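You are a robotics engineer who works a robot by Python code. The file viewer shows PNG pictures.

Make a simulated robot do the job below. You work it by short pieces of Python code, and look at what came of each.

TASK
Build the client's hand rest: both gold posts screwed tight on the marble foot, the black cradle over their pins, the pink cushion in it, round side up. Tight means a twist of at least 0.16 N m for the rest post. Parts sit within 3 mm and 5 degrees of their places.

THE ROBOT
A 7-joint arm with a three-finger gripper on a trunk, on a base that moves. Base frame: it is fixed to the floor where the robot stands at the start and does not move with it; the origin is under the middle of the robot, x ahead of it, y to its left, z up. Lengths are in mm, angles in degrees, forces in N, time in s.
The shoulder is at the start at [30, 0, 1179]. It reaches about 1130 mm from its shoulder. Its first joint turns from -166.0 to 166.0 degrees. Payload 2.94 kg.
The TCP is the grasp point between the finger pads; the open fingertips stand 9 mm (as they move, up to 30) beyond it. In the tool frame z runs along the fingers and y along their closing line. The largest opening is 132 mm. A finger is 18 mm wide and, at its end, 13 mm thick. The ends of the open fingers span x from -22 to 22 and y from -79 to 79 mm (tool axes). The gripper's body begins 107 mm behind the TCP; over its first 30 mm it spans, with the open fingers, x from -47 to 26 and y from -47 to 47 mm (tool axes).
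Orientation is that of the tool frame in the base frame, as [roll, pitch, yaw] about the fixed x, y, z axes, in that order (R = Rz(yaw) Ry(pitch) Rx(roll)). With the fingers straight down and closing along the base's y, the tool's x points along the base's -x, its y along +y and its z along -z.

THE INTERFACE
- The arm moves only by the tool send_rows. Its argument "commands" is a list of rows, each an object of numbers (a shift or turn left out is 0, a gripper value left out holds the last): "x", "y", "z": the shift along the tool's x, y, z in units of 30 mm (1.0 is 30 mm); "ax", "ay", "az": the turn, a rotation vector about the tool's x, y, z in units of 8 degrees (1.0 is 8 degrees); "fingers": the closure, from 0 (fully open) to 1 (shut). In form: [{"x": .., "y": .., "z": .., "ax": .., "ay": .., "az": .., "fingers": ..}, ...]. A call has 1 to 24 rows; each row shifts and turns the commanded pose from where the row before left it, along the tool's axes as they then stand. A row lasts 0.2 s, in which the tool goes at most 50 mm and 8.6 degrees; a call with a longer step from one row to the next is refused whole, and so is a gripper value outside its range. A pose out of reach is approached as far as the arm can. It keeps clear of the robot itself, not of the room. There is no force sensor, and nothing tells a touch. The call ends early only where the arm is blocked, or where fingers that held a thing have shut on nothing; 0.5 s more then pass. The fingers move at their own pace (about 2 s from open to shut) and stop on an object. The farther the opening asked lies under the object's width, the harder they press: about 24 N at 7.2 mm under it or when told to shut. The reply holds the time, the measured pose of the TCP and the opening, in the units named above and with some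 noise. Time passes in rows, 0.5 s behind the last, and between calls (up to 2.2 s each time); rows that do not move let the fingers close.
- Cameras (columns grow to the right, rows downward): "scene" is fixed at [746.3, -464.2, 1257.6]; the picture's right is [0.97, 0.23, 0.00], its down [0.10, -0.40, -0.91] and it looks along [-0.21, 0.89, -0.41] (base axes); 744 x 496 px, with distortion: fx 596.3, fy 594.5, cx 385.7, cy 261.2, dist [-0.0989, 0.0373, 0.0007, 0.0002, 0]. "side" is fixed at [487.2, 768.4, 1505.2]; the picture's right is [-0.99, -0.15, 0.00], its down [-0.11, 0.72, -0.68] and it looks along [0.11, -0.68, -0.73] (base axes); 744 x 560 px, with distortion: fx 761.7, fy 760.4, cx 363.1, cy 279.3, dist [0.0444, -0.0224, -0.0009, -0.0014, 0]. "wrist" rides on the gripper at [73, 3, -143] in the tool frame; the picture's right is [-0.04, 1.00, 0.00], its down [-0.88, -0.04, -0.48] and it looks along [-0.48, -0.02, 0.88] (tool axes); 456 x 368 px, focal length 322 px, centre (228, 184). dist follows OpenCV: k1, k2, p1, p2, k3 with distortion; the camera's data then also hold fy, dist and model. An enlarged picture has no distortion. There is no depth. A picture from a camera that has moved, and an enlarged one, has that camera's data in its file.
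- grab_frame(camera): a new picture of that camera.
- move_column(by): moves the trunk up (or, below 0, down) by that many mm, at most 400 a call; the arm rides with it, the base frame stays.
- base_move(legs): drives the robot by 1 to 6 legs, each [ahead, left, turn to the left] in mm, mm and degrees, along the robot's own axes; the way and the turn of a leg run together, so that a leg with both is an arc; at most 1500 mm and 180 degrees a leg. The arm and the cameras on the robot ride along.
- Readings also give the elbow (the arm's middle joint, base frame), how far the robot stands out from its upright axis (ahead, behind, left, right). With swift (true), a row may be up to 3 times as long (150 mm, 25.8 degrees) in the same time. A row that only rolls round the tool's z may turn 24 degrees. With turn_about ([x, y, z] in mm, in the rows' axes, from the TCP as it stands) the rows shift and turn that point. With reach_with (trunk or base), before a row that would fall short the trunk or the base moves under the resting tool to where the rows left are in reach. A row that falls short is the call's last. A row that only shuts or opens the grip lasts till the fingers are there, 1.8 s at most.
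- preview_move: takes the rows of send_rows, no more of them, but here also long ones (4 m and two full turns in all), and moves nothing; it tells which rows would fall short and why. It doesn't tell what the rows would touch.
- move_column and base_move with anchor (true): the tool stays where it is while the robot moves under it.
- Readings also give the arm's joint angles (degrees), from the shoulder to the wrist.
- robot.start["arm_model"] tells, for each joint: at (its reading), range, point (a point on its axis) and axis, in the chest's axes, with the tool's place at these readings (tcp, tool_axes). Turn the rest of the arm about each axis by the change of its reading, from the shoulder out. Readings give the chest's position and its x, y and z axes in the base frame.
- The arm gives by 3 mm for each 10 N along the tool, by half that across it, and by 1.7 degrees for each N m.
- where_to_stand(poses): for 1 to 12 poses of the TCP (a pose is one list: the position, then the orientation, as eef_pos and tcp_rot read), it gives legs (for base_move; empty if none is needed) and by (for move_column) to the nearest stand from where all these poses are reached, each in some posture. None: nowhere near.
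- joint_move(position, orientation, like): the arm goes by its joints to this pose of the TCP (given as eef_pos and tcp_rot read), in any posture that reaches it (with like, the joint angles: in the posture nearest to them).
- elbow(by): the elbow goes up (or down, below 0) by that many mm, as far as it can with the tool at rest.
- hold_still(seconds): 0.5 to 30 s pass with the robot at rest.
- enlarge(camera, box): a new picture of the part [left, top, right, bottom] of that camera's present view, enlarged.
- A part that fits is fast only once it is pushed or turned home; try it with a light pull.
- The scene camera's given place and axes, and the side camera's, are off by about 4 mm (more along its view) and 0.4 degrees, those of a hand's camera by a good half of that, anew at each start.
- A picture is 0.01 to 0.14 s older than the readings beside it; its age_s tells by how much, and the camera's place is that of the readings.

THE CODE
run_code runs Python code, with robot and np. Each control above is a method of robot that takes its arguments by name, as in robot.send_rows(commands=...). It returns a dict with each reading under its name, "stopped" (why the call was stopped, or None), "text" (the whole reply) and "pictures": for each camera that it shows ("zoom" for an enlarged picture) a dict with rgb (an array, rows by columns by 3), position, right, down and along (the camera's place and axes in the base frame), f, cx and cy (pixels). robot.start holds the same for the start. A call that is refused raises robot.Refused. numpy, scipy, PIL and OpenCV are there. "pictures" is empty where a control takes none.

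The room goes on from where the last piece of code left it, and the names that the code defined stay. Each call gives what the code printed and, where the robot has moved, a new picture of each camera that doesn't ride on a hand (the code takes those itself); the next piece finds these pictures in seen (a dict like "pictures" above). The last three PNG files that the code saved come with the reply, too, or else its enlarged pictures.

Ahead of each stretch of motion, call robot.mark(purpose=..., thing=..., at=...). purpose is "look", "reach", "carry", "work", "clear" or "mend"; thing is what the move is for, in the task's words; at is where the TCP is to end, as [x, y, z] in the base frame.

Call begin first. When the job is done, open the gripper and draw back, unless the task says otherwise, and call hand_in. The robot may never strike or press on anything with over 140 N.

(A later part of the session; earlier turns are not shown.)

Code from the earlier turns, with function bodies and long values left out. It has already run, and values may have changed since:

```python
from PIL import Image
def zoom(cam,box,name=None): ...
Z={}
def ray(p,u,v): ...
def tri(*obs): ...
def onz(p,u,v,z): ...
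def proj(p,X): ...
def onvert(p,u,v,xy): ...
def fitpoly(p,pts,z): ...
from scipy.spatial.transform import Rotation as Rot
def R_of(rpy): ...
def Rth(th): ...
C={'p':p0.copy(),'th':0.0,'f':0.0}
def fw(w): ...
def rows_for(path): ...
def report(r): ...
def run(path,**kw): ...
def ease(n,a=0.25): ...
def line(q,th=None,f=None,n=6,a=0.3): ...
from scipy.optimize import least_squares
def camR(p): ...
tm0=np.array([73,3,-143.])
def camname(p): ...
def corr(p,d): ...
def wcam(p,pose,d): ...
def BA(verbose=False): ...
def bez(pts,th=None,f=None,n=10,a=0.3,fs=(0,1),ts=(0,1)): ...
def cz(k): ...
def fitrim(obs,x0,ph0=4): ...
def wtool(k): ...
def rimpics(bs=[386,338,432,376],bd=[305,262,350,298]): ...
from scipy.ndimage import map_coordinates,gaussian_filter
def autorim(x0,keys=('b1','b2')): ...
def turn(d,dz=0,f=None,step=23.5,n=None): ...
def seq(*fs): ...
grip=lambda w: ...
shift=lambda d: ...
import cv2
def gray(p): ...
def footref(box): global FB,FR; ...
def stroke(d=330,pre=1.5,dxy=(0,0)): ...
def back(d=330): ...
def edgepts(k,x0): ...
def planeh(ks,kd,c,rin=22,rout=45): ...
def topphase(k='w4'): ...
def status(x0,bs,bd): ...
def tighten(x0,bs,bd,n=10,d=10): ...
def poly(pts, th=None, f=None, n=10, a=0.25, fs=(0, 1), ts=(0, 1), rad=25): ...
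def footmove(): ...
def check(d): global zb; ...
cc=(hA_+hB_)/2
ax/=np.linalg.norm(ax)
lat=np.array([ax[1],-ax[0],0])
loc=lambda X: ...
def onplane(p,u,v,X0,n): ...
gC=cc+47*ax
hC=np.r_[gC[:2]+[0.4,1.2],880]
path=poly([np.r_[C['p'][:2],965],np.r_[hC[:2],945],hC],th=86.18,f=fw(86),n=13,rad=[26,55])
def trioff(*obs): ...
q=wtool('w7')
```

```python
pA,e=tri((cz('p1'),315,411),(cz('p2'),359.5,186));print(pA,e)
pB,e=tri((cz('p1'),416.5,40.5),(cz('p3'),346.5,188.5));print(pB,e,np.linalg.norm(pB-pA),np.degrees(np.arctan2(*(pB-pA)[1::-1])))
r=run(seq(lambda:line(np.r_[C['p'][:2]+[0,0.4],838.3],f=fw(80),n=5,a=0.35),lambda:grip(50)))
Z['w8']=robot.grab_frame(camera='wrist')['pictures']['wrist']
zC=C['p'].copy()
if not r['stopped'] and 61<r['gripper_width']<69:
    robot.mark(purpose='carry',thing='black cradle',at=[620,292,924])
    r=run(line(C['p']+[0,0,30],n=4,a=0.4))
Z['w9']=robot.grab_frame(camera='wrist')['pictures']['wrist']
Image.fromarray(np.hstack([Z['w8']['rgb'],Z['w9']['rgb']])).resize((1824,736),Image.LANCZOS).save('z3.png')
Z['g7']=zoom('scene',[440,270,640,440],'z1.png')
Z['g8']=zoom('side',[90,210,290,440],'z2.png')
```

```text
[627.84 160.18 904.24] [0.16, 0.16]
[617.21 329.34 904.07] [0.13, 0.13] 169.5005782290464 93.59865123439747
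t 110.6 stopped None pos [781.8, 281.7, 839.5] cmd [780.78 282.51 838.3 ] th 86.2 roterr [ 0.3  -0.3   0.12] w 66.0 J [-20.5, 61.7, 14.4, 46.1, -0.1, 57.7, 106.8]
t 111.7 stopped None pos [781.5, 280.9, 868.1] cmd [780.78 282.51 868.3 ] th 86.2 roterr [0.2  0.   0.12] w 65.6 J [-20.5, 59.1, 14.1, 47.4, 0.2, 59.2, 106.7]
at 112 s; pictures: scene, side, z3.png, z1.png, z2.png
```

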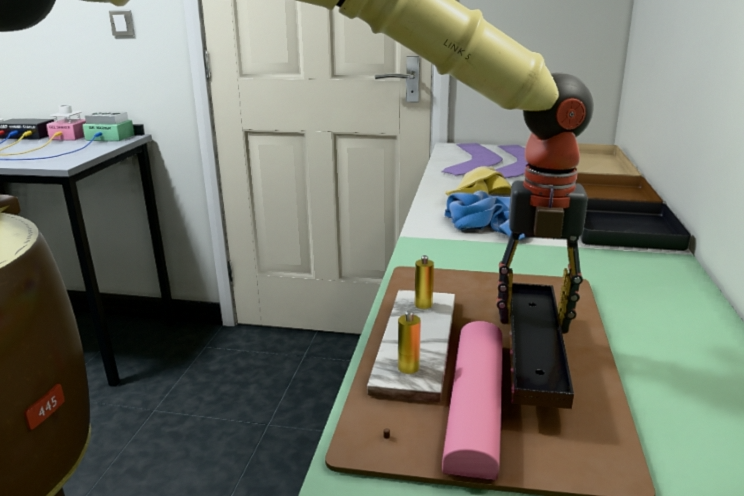

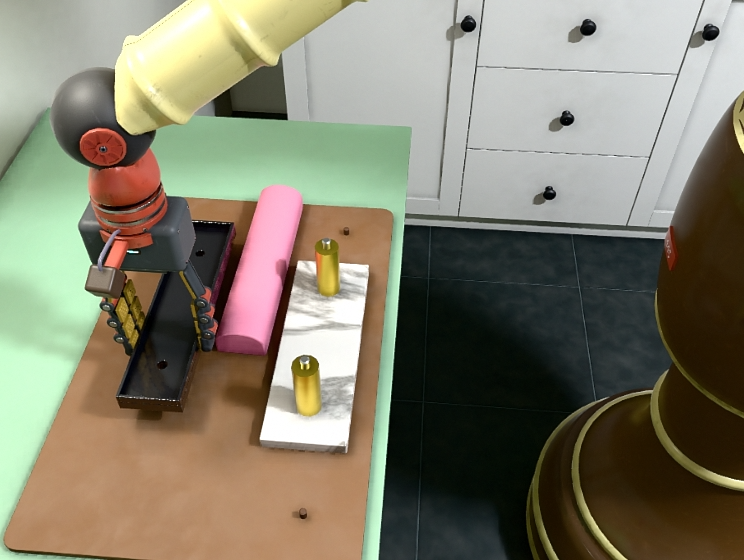

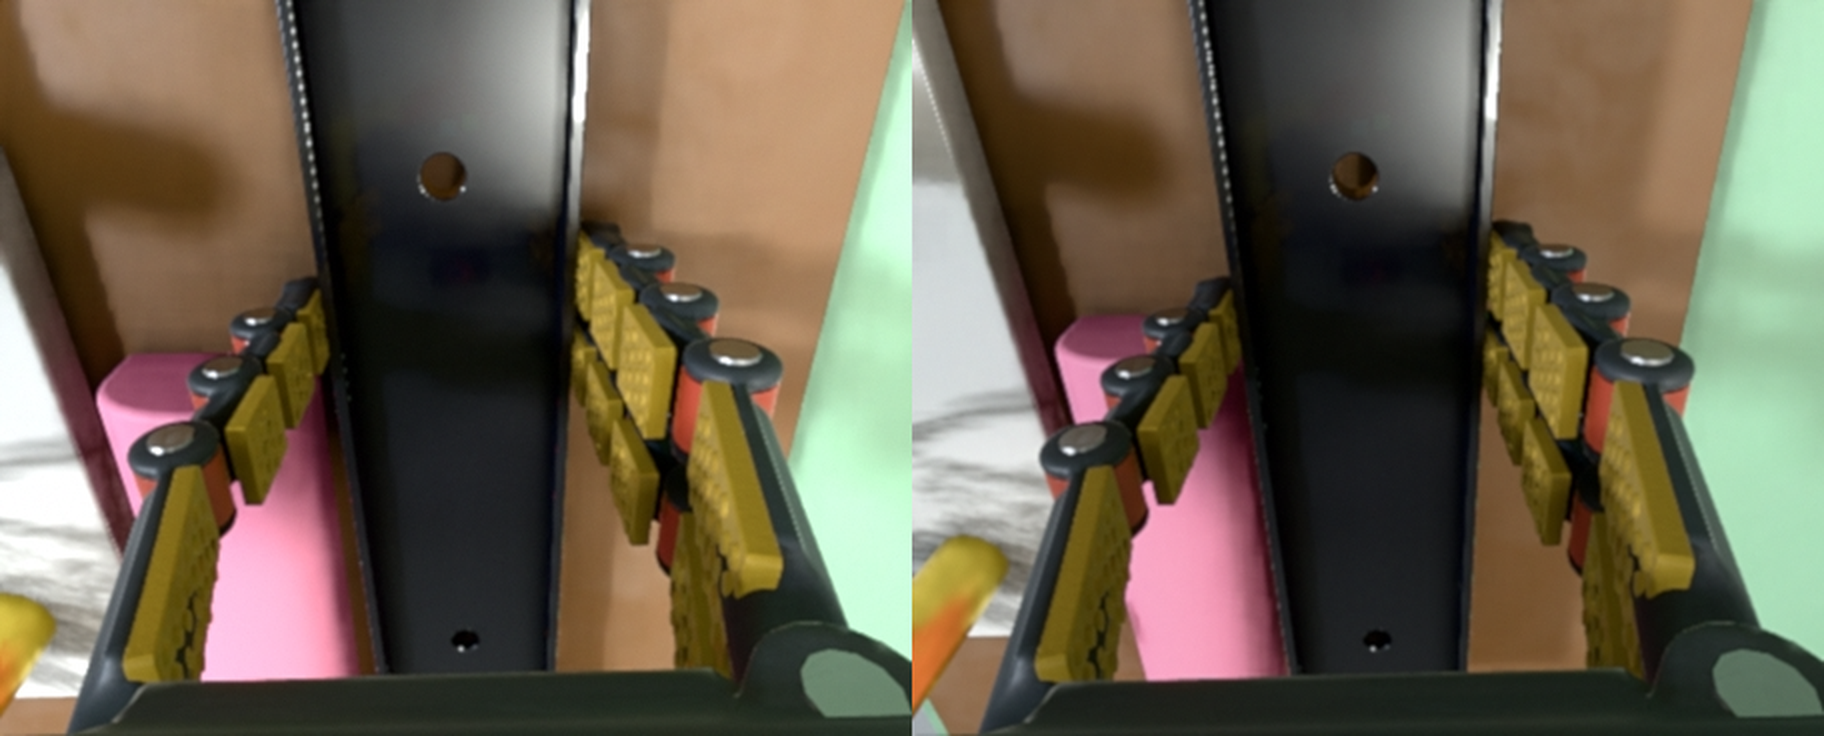

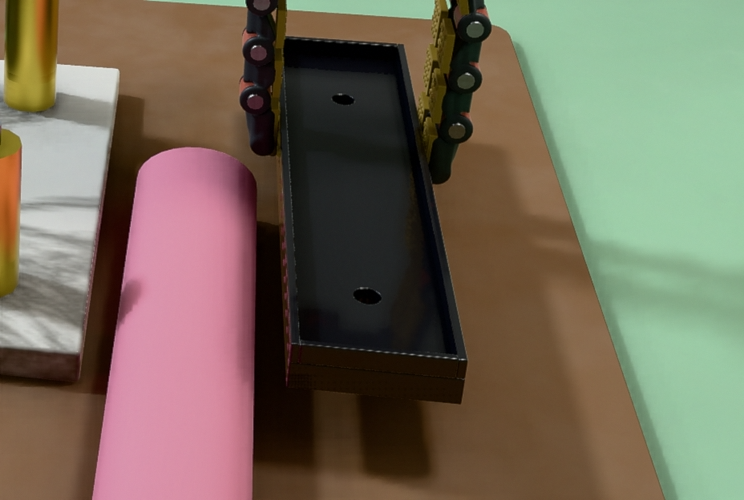

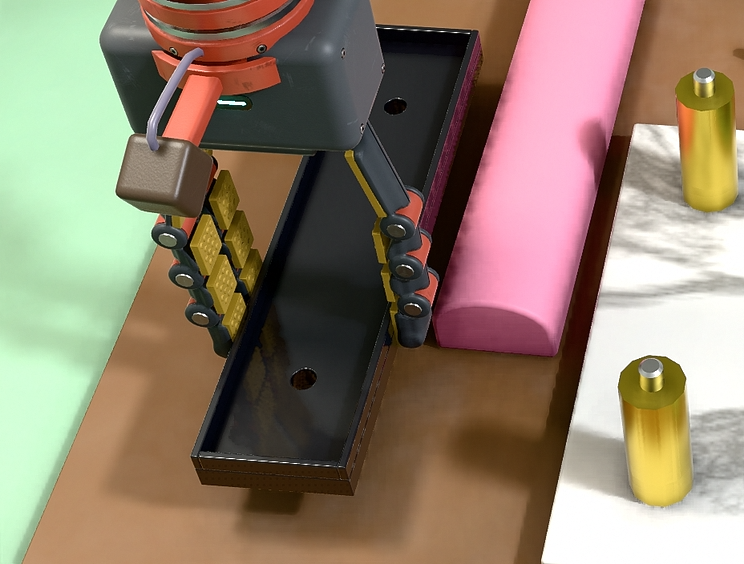

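```python
pm=(pA+pB)/2;t0=np.r_[zC[:2]+(pm-cc)[:2],940.5]
path=poly([np.r_[C['p'][:2],958],np.r_[t0[:2],954],t0],th=86.35,n=12,rad=[70,13],a=0.3)
for p in path: print(p[0])
r=run(path)
Z['w9']=robot.grab_frame(camera='wrist')['pictures']['wrist']
Image.fromarray(Z['w9']['rgb']).resize((912,736),Image.LANCZOS).save('z3.png')
Z['g7']=zoom('scene',[355,225,485,345],'z1.png')
Z['g8']=zoom('side',[230,195,400,400],'z2.png')
```

```text
[780.78 282.51 872.13]
[780.78 282.51 883.61]
[779.89 282.57 902.71]
[772.21 283.08 928.2 ]
[753.22 284.35 947.62]
[727.1  286.09 955.58]
[699.64 287.92 955.98]
[672.15 289.76 955.3 ]
[645.43 291.54 954.64]
[626.49 292.81 953.13]
[620.03 293.24 944.31]
[619.79 293.26 940.5 ]
t 114.6 stopped None pos [620.2, 291.3, 941.3] cmd [619.79 293.26 940.5 ] th 86.4 roterr [ 0.2   0.1  -0.05] w 65.6 J [-26.2, 30.9, 23.8, 78.4, 0.2, 46.6, 112.3]
at 115 s; pictures: scene, side, z3.png, z1.png, z2.png
```

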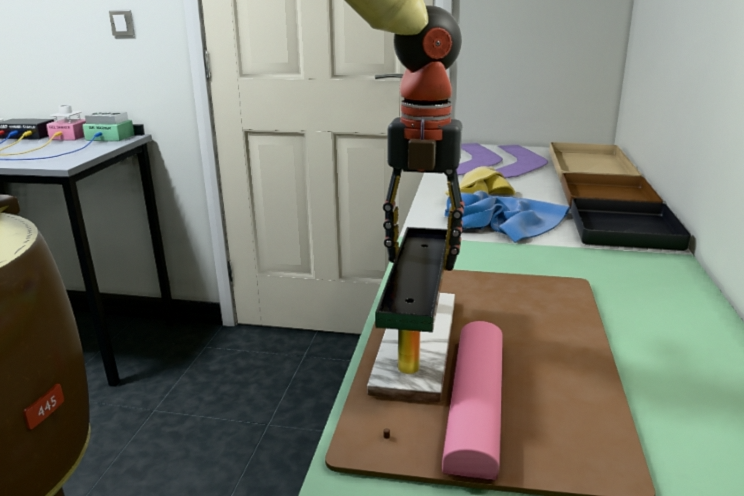

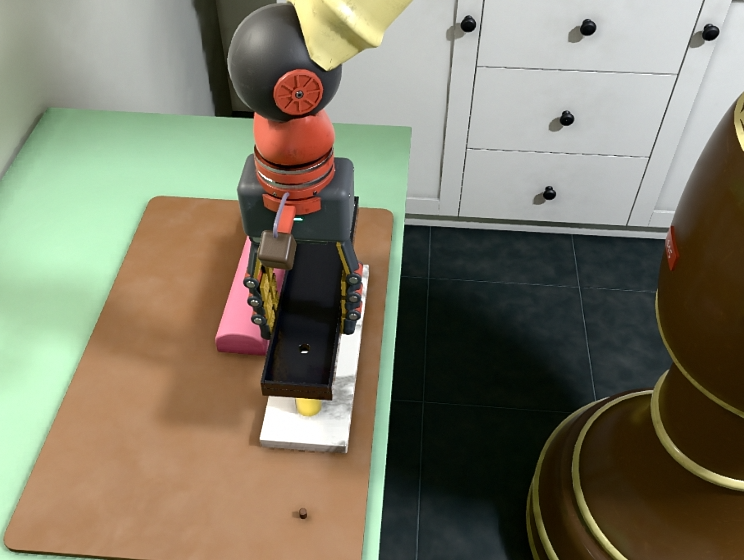

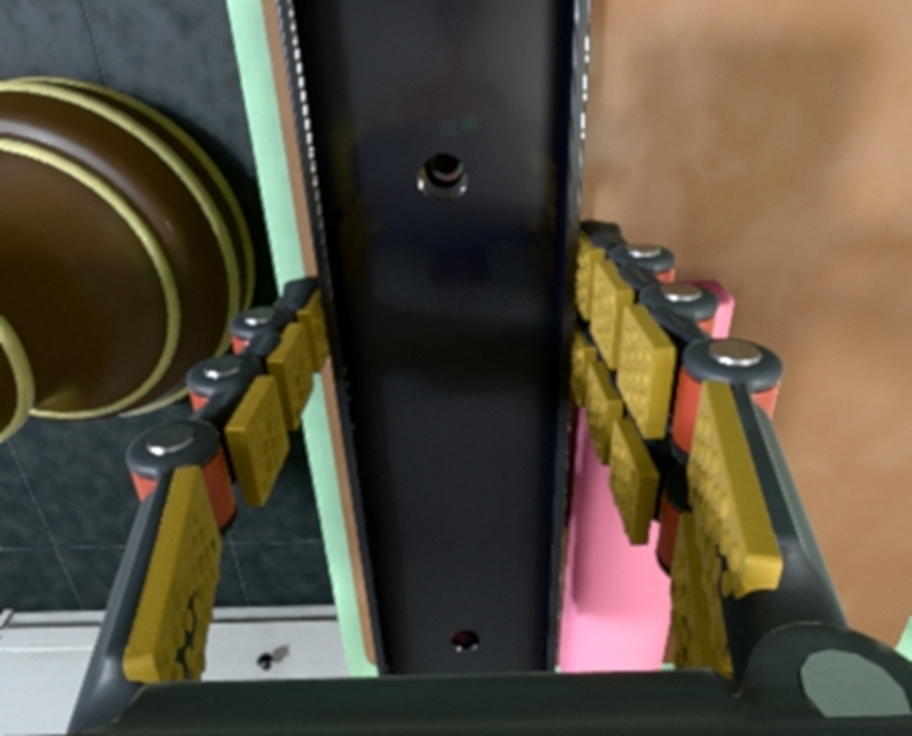

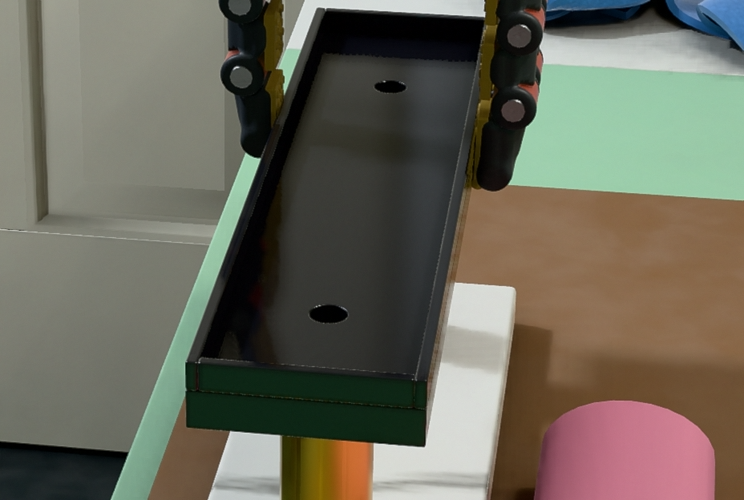

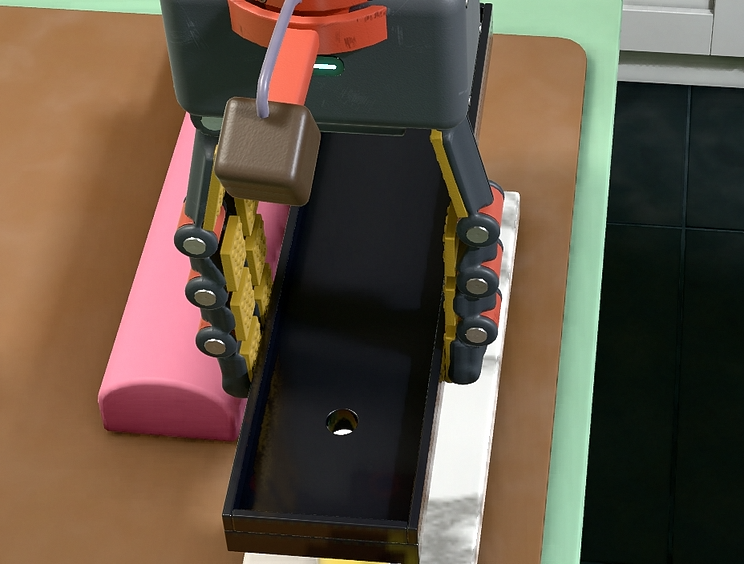

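```python
HB,e=tri((cz('g7'),390,87),(cz('g8'),342,421.5));print(HB,e,HB-pB)
o,d=ray(cz('g7'),328.5,314)
from scipy.optimize import brentq
t=brentq(lambda t:np.linalg.norm(o+d*t-HB)-169.6,600,800);HA=o+d*t;print(HA,HA-pA)
def gam(p,name,g=0.55): Image.fromarray((255*(p['rgb']/255.)**g).astype(np.uint8)).save(name)
Z['w10']=zoom('wrist',[196,66,248,110]);gam(Z['w10'],'z1.png')
q=wtool('w10');h=onz(wtool('w9'),442.5/2,176.5/2,19.6);print(h,proj(q,h),proj(q,h+[0,0,12]),proj(q,h+[0,0,HB[2]-pB[2]]))
```

```text
[616.52 328.62 920.65] [0.13, 0.13] [-0.69 -0.72 16.58]
[627.8  159.4  920.06] [-0.04 -0.78 15.82]
[37.36 -0.38 19.6 ] [221.74 186.02] [225.1  145.08] [226.28 130.77]
at 115 s; pictures: z1.png
```

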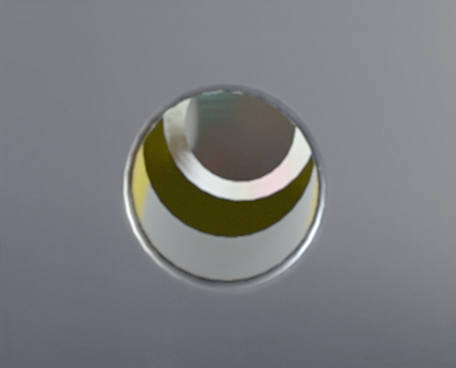

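```python
q0=C['p']+[0.5,0.65,0];th=C['th']+0.15
r=run([(q0+[0,0,-dz],th,C['f']) for dz in (1.5,4,7,9.5)])
Z['w10']=zoom('wrist',[196,66,248,110]);gam(Z['w10'],'z3.png')
Z['g7']=zoom('scene',[355,225,485,345],'z1.png')
Z['g8']=zoom('side',[230,195,400,400],'z2.png')
```

```text
t 115.8 stopped None pos [620.3, 291.6, 932.2] cmd [620.29 293.91 931.  ] th 86.5 roterr [ 0.2  0.1 -0.2] w 65.6 J [-26.2, 31.6, 24.1, 78.1, 0.2, 46.1, 112.3]
at 116 s; pictures: scene, side, z3.png, z1.png, z2.png
```

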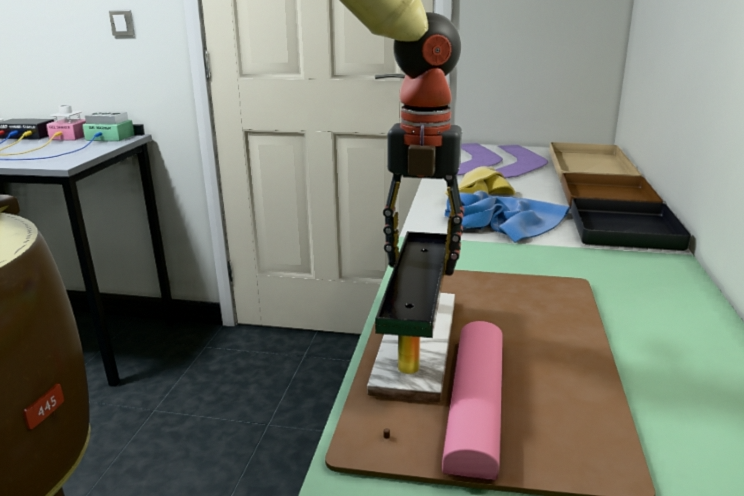

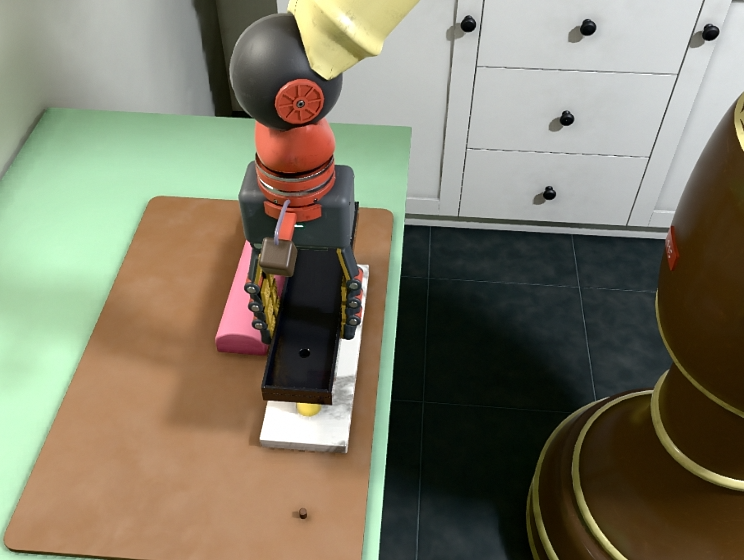

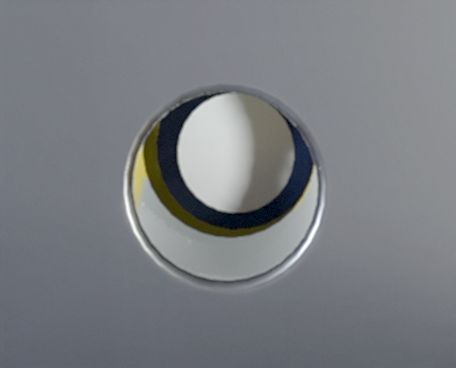

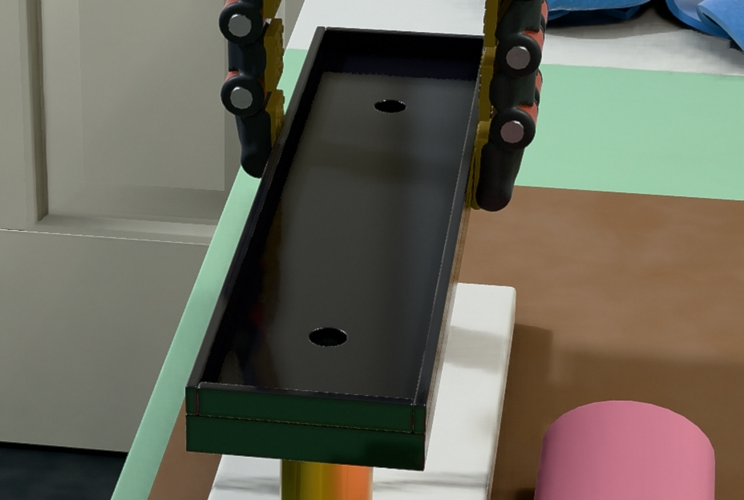

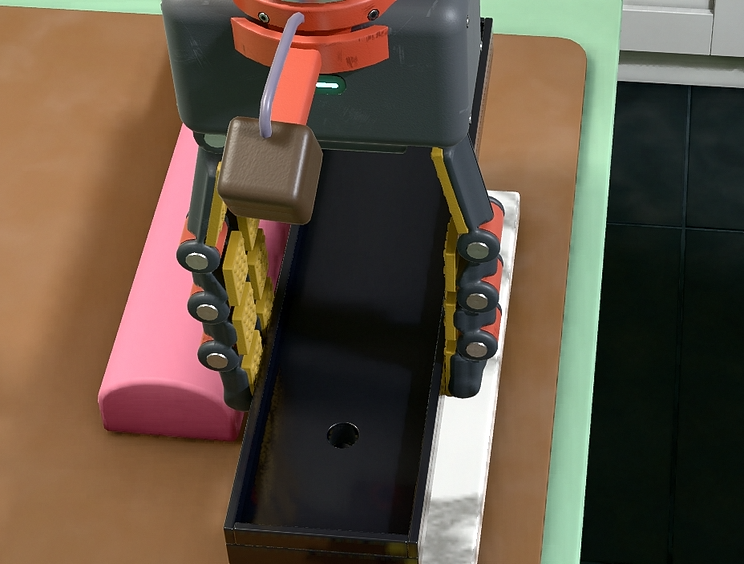

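```python
HB,e=tri((cz('g7'),390,105.5),(cz('g8'),343,434.5));print(HB,e,HB-pB)
o,d=ray(cz('g7'),327.5,337);t=brentq(lambda t:np.linalg.norm(o+d*t-HB)-169.6,600,800);HA=o+d*t;print(HA,HA-pA)
if abs(HA[2]-HB[2])<1.5:
    r=run(line(C['p']+[0.2,0.2,904.6-HB[2]-1.2],n=3))
Z['w10']=zoom('wrist',[196,66,248,110]);gam(Z['w10'],'z3.png')
Z['g7']=zoom('scene',[355,225,485,350],'z1.png')
Z['g8']=zoom('side',[230,300,400,420],'z2.png')
```

```text
[616.6  328.87 913.47] [0.08, 0.08] [-0.6  -0.48  9.41]
[627.57 159.63 912.34] [-0.27 -0.55  8.1 ]
t 116.5 stopped None pos [620.6, 293.2, 924.2] cmd [620.49 294.11 920.93] th 86.5 roterr [ 0.3 -0.1 -0.2] w 66.0 J [-26.2, 32.3, 24.2, 77.7, 0.1, 45.6, 112.6]
at 117 s; pictures: scene, side, z3.png, z1.png, z2.png
```

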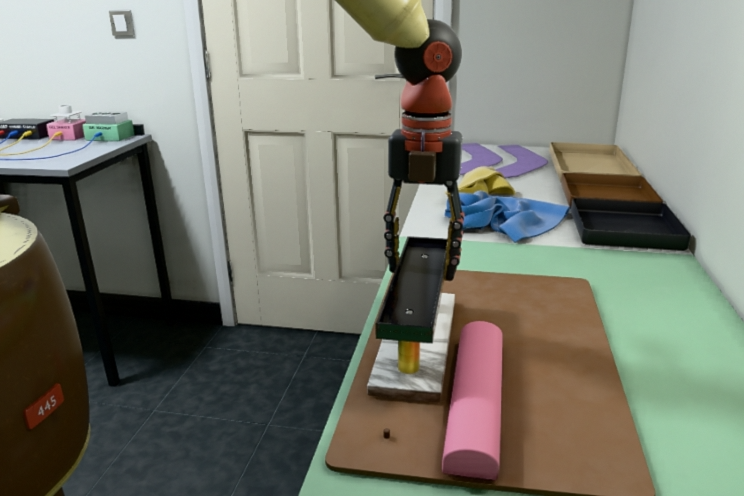

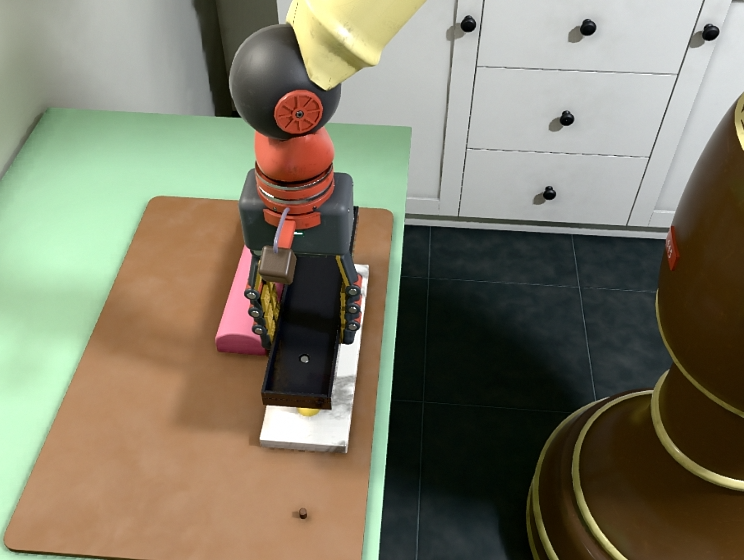

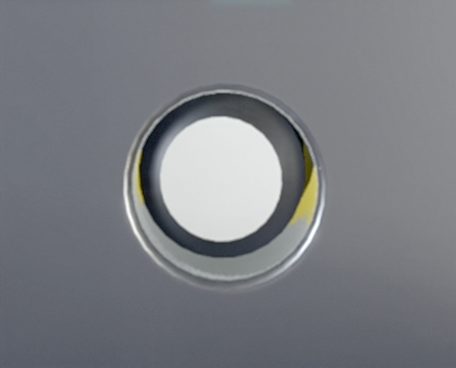

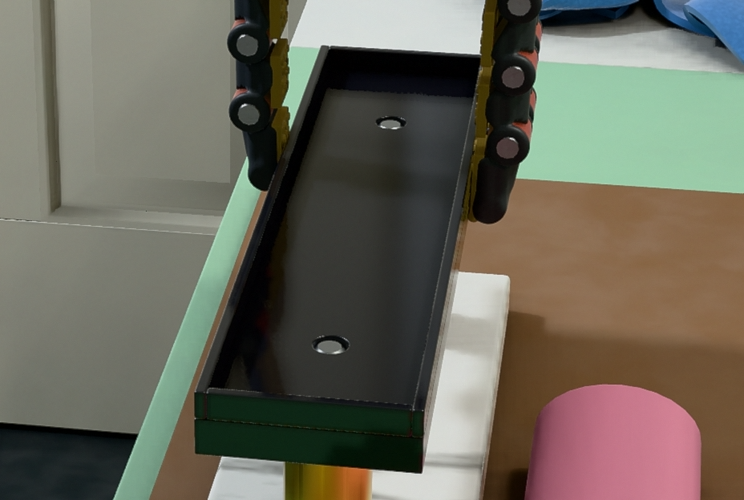

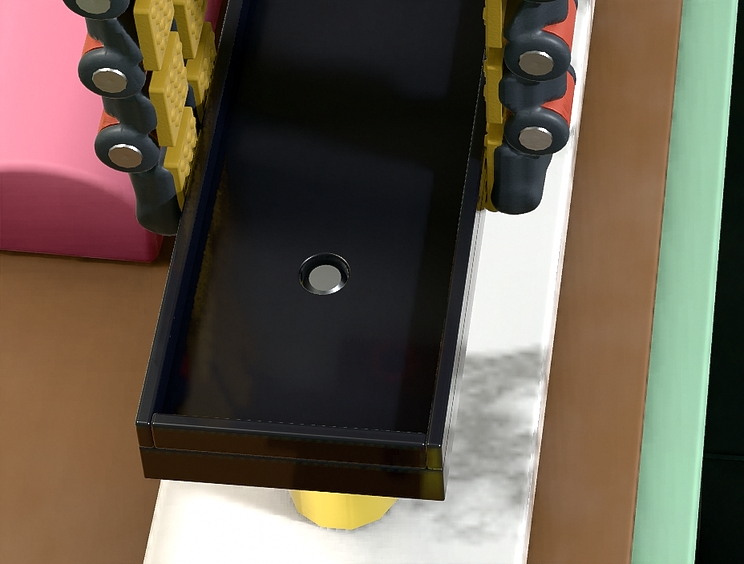

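```python
HB,e=tri((cz('g7'),390.5,122),(cz('g8'),324,273.5));print(HB,e,HB-pB)
HA=onz(cz('g7'),330.5,345,HB[2]);print(HA,HA-pA)
print('cradle corner',loc(onz(cz('g7'),424,407,914)))
robot.mark(purpose='clear',thing='black cradle',at=[620,294,965])
r=run([(C['p'].copy(),C['th'],fw(80))])
al=-131;gU=cc+al*ax+(-75.8+4.4*(al+227.5)/261)*lat;hU=np.r_[gU[:2]+[0.5,1.2],880]
path=poly([np.r_[C['p'][:2]-15*ax[:2],966],np.r_[hU[:2]-5*ax[:2],957],hU],th=87.15,f=fw(76),n=13,rad=[28,30])
for p,rw in zip(path,rows_for(path)): print(loc(p[0]),round(30*np.linalg.norm([rw['x'],rw['y'],rw['z']])))
robot.mark(purpose='reach',thing='pink cushion',at=[gU[0],gU[1],846])
r=run(path)
Z['w7']=robot.grab_frame(camera='wrist')['pictures']['wrist']
Image.fromarray(Z['w7']['rgb']).resize((912,736),Image.LANCZOS).save('z3.png')
Z['g7']=zoom('scene',[410,290,550,400],'z1.png')
Z['g8']=zoom('side',[205,150,365,260],'z2.png')
```

```text
[617.4  329.   905.16] [0.19, 0.19] [ 0.19 -0.34  1.09]
[628.17 159.23 905.16] [ 0.33 -0.95  0.92]
cradle corner [-127.42 -111.25  914.  ]
t 117.5 stopped None pos [621.7, 292.6, 921.6] cmd [620.49 294.11 920.93] th 86.5 roterr [-0.2 -0.2 -0.1] w 79.7 J [-26.3, 32.2, 24.5, 78.0, -0.1, 44.8, 112.8]
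[-158.65   69.26  925.62] 5
[-158.65   64.57  939.72] 15
[-155.56   50.95  959.56] 24
[-143.62   22.14  964.41] 32
[-130.52   -7.22  963.02] 32
[-117.42  -36.59  961.64] 32
[-104.32  -65.96  960.25] 32
[-91.22 -95.33 958.86] 32
[ -78.38 -123.84  953.31] 32
[ -73.59 -132.72  924.47] 31
[ -73.59 -131.12  899.77] 25
[ -73.59 -130.16  884.94] 15
[ -73.59 -129.84  880.  ] 5
t 120.3 stopped None pos [718.5, 97.2, 881.6] cmd [718.74  99.56 880.  ] th 87.2 roterr [ 0.3  -0.1  -0.35] w 76.4 J [-8.1, 40.3, 23.3, 70.2, 0.0, 46.1, 94.8]
at 120 s; pictures: scene, side, z3.png, z1.png, z2.png
```

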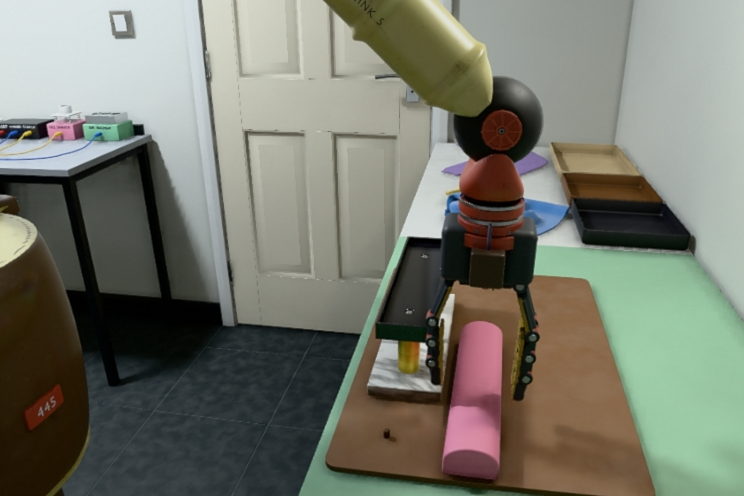

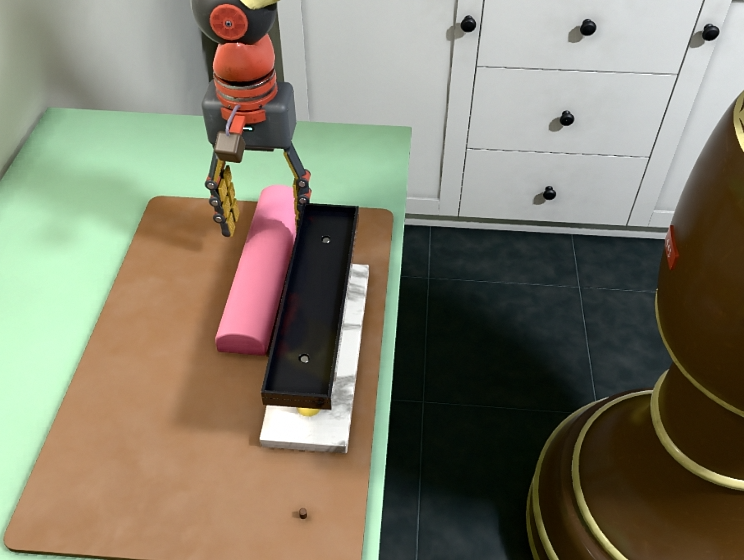

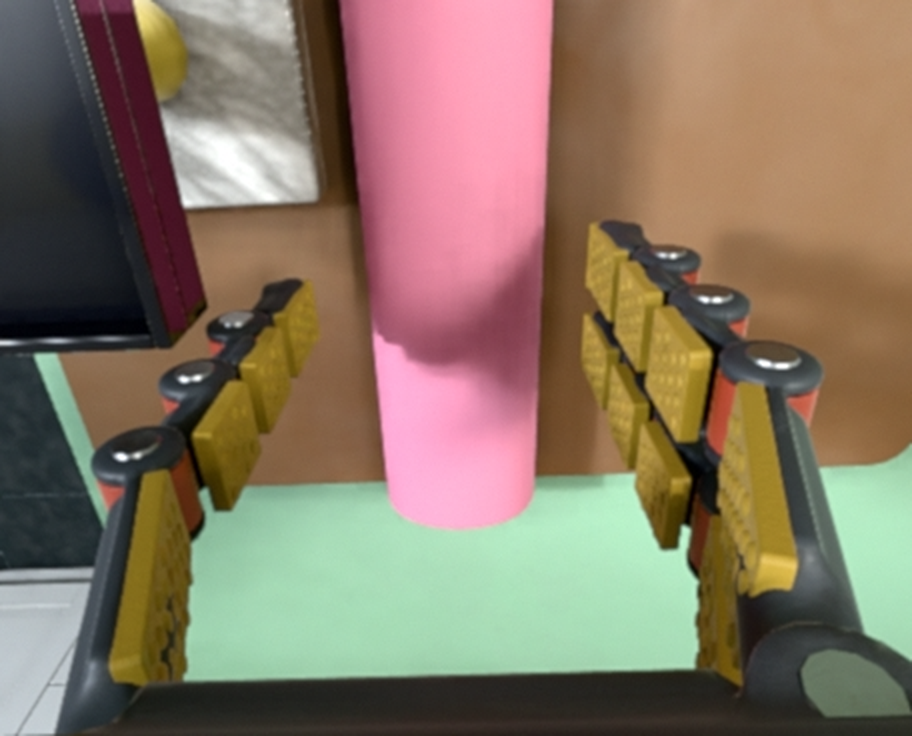

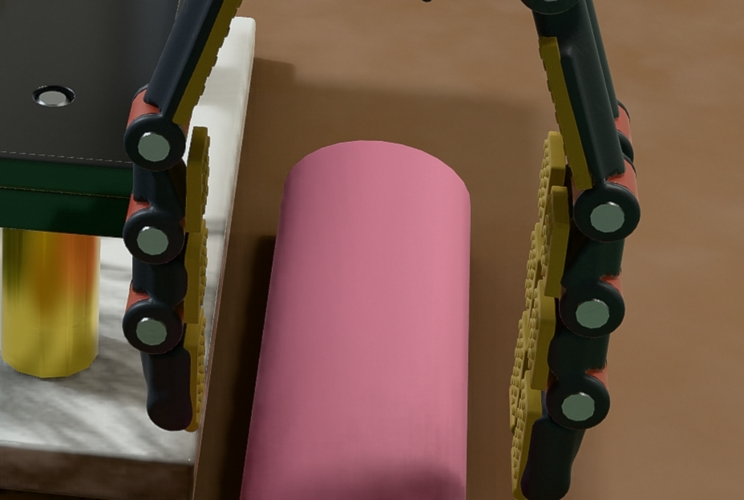

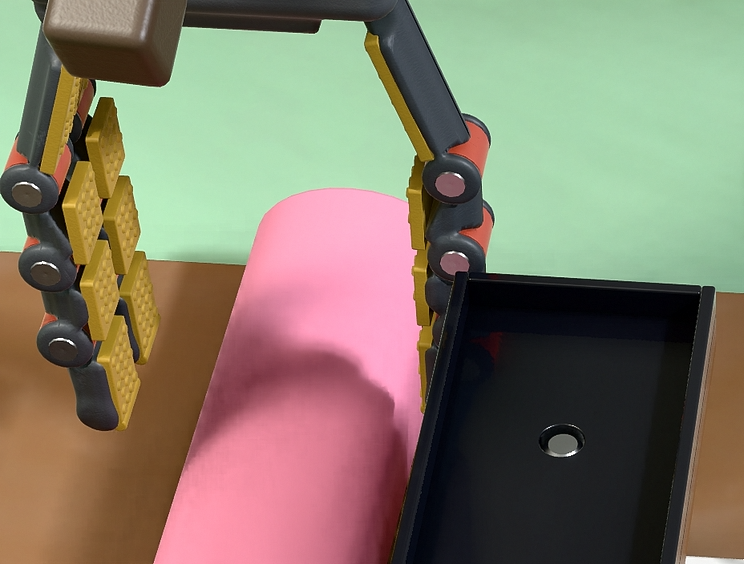

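```python
ax2=np.array([np.cos(np.radians(93.1)),np.sin(np.radians(93.1)),0])
K=[]
for s_,d_,h in (((578,408),(62,348),24.5),((593,314),(44,268),24.5),((152,241),(455,262.5),11.5)):
    X,e=trioff(('g7',*s_,-h*ax2),('g8',*d_,h*ax2));print(loc(X),e);K.append(X)
HA,e=tri((cz('g7'),53.5,96),(cz('g8'),562,440));print('holeA',HA,e)
mid=(K[1]+K[2])/2;dl=float(np.clip((gU-mid)@lat,-1.5,1.5));dz=817-(K[0][2]-30.4-2.1);print(dl,dz)
assert -38<dz<-32
r=run(seq(lambda:line(C['p']+dl*lat*0.6+[0,0,dz],f=fw(71),n=4,a=0.35),lambda:grip(44)))
Z['w8']=robot.grab_frame(camera='wrist')['pictures']['wrist']
zU=C['p'].copy()
Z['cu2']=zoom('scene',[434,436,510,488])
if not r['stopped'] and 52<r['gripper_width']<61:
    robot.mark(purpose='carry',thing='pink cushion',at=[625,211,944])
    r=run(line(C['p']+[0,0,30],n=4,a=0.4))
Z['w9']=robot.grab_frame(camera='wrist')['pictures']['wrist']
Image.fromarray(np.hstack([Z['w8']['rgb'],Z['w9']['rgb']])).resize((1824,736),Image.LANCZOS).save('z3.png')
Z['g7']=zoom('scene',[410,340,550,470],'z1.png')
Z['g8']=zoom('side',[180,160,350,370],'z2.png')
```

```text
[ -23.56 -132.3   884.87] [0.05, 0.05]
[ -22.68 -132.93  911.56] [0.02, 0.02]
[-125.97 -130.95  911.47] [0.04, 0.04]
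holeA [628.23 159.51 905.04] [0.1, 0.1]
0.14977546284905774 -35.37021983087084
t 122.6 stopped None pos [719.4, 97.8, 844.3] cmd [718.83  99.56 844.63] th 87.2 roterr [ 0.2  -0.2  -0.35] w 57.7 J [-8.1, 43.3, 24.2, 68.9, -0.1, 43.5, 94.9]
t 123.8 stopped None pos [719.9, 97.9, 876.7] cmd [718.83  99.56 874.63] th 87.2 roterr [ 0.3  -0.2  -0.35] w 57.7 J [-8.1, 40.7, 23.6, 70.0, -0.2, 45.7, 95.0]
at 124 s; pictures: scene, side, z3.png, z1.png, z2.png
```

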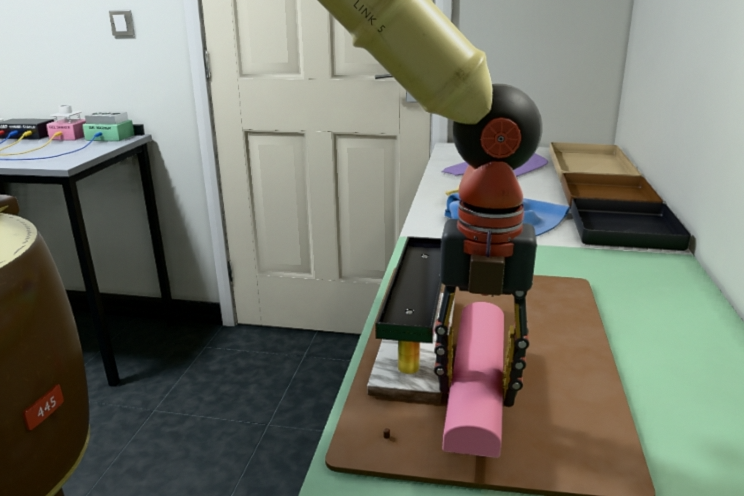

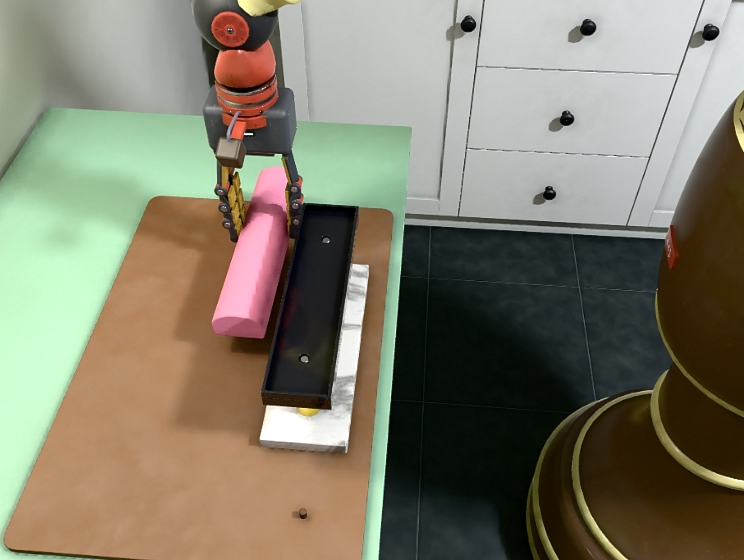

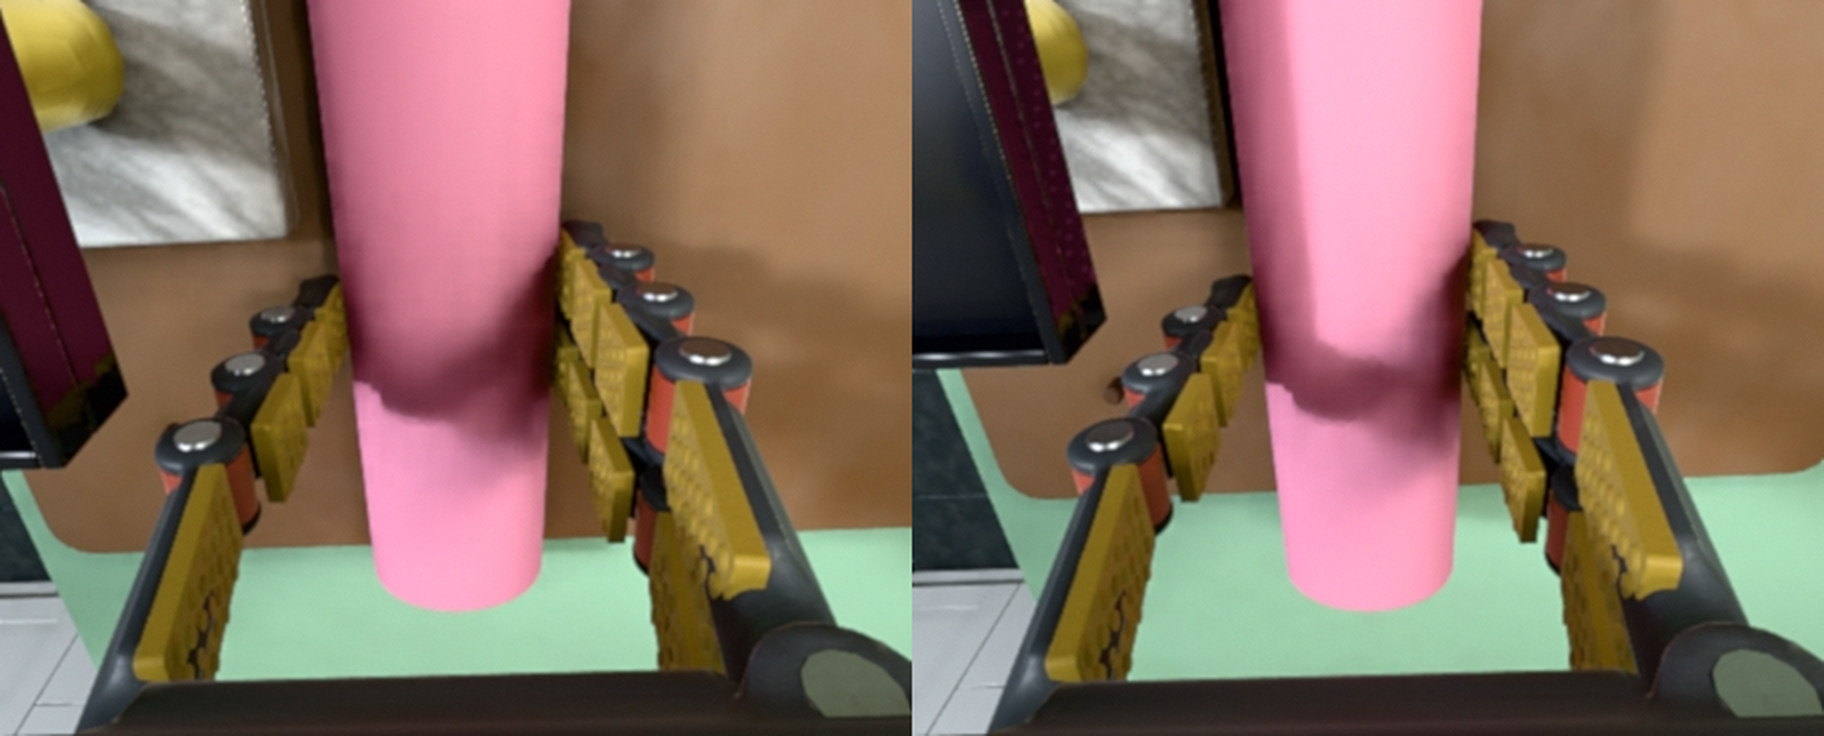

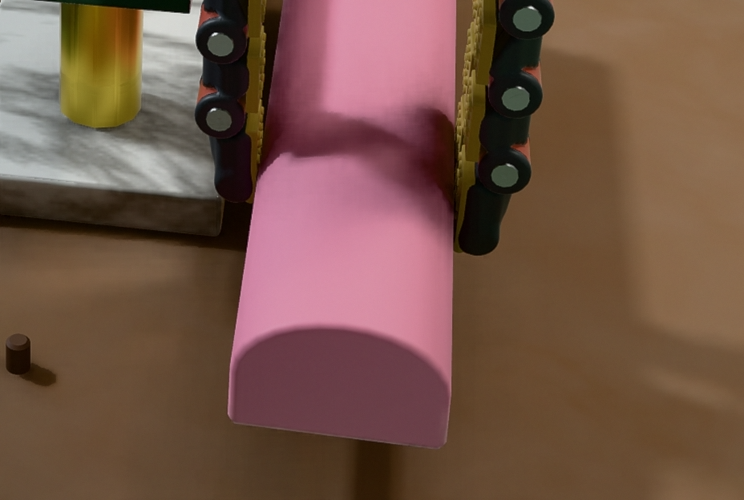

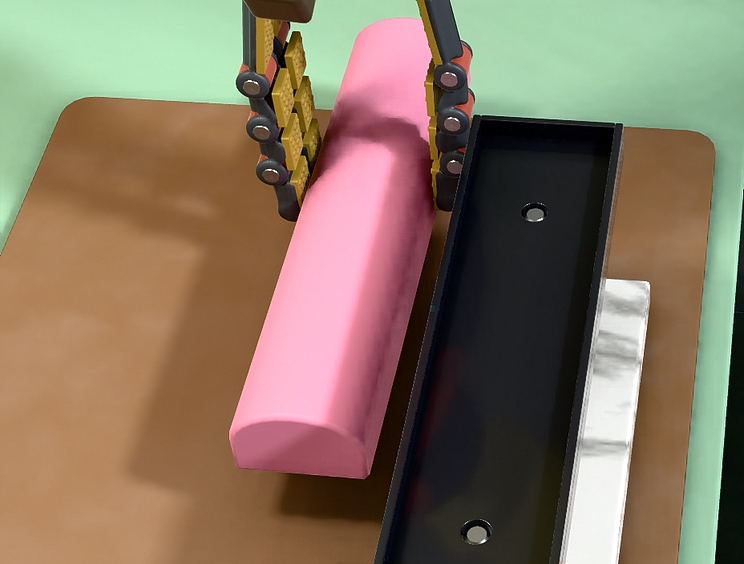

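```python
from scipy.spatial import ConvexHull
def cushpts(sh):
    Wd,L,h,b,c=sh;t=np.linspace(0,np.pi,31);out=[]
    for y,i in((L/2,c),(L/2-c,0)):
        pr=np.r_[np.c_[(Wd/2-i)*np.cos(t),h+(b-i)*np.sin(t)],[[Wd/2-i,c],[-Wd/2+i,c],[Wd/2-c,i],[-Wd/2+c,i]]]
        for s in(1,-1): out.append(np.c_[pr[:,0],np.full(len(pr),s*y),pr[:,1]])
    return np.concatenate(out)
def pinkedge(p):
    im=gaussian_filter(p['rgb'].astype(float),(0.7,0.7,0));R_,G_,B_=im[...,0],im[...,1],im[...,2]
    m=((R_-G_>28)&(B_-G_>2)&(R_>65)).astype(np.uint8)
    m=cv2.morphologyEx(m,cv2.MORPH_OPEN,np.ones((5,5),np.uint8))
    cs,_=cv2.findContours(m,cv2.RETR_EXTERNAL,cv2.CHAIN_APPROX_NONE);c=max(cs,key=cv2.contourArea)[:,0].astype(float)
    tn=np.roll(c,-5,0)-np.roll(c,5,0);n=np.c_[tn[:,1],-tn[:,0]];n/=np.linalg.norm(n,axis=1)[:,None]+1e-9
    H_,W_=m.shape;ok=(c[:,0]>6)&(c[:,0]<W_-7)&(c[:,1]>6)&(c[:,1]<H_-7);c=c[ok][::5];n=n[ok][::5]
    s=np.arange(-4,4.01,0.25);U=c[:,None]+n[:,None]*s[None,:,None]
    V=np.stack([map_coordinates(im[...,j],[U[...,1],U[...,0]],order=1) for j in range(3)],-1)
    g=np.linalg.norm(V[:,4:]-V[:,:-4],axis=2);i=g.argmax(1)+2
    return U[np.arange(len(U)),i]+0.5
def projN(q,X):
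    D=X-q['position'];w=D@q['along'];return np.c_[q['cx']+q['f']*(D@q['right'])/w,q['cy']+q['f']*(D@q['down'])/w]
def fitcush(keys,x0,sh0,free=False,draw=True):
    E=[(cz(k),pinkedge(Z[k])) for k in keys]
    def model(x): return cushpts(x[6:] if free else sh0)@Rot.from_euler('xyz',x[3:6],degrees=True).as_matrix().T+x[:3]
    def res(x):
        X=model(x);r=[]
        for q,e in E:
            eq=ConvexHull(projN(q,X)).equations
            r.append((e@eq[:,:2].T+eq[:,2]).max(1)*((x[:3]-q['position'])@q['along'])/q['f'])
        return np.concatenate(r+[[x[4]*1.0]])
    x=np.r_[x0,sh0] if free else np.array(x0,float)
    for fs in(2,0.6,0.25): s=least_squares(res,x,loss='cauchy',f_scale=fs);x=s.x
    if draw:
        ims=[]
        for k,(q,e) in zip(keys,E):
            im=Z[k]['rgb'].copy();U=projN(q,model(x));U=U[ConvexHull(U).vertices]
            cv2.polylines(im,[np.round((U-0.5)*16).astype(np.int32)],True,(0,255,255),1,cv2.LINE_AA,4);ims.append(np.pad(im,((0,564-im.shape[0]),(0,0),(0,0))))
        if len(ims)%2: ims.append(ims[0]*0)
        Image.fromarray(np.vstack([np.hstack(ims[i:i+2]) for i in range(0,len(ims),2)])).save('z1.png')
    return x,np.median(np.abs(s.fun))
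Z['c1']=zoom('scene',[430,290,530,370]);Z['c2']=zoom('side',[195,280,290,350])
x,e=fitcush(['g7','g8','c1','c2'],[716.5,132,837,0,0,3.2],[57.5,261,19,18,2],free=True);print(x,e)
SH=x[6:];XU=x[:6]
Z['k1']=zoom('scene',[365,225,465,345],'z2.png');Z['k2']=zoom('side',[240,195,380,415],'z3.png')
```

```text
[716.62 131.93 836.23   0.07  -0.28   2.61  57.71 261.14  18.05  21.23
   3.1 ] 0.07256643028209364
at 124 s; pictures: z1.png, z2.png, z3.png
```

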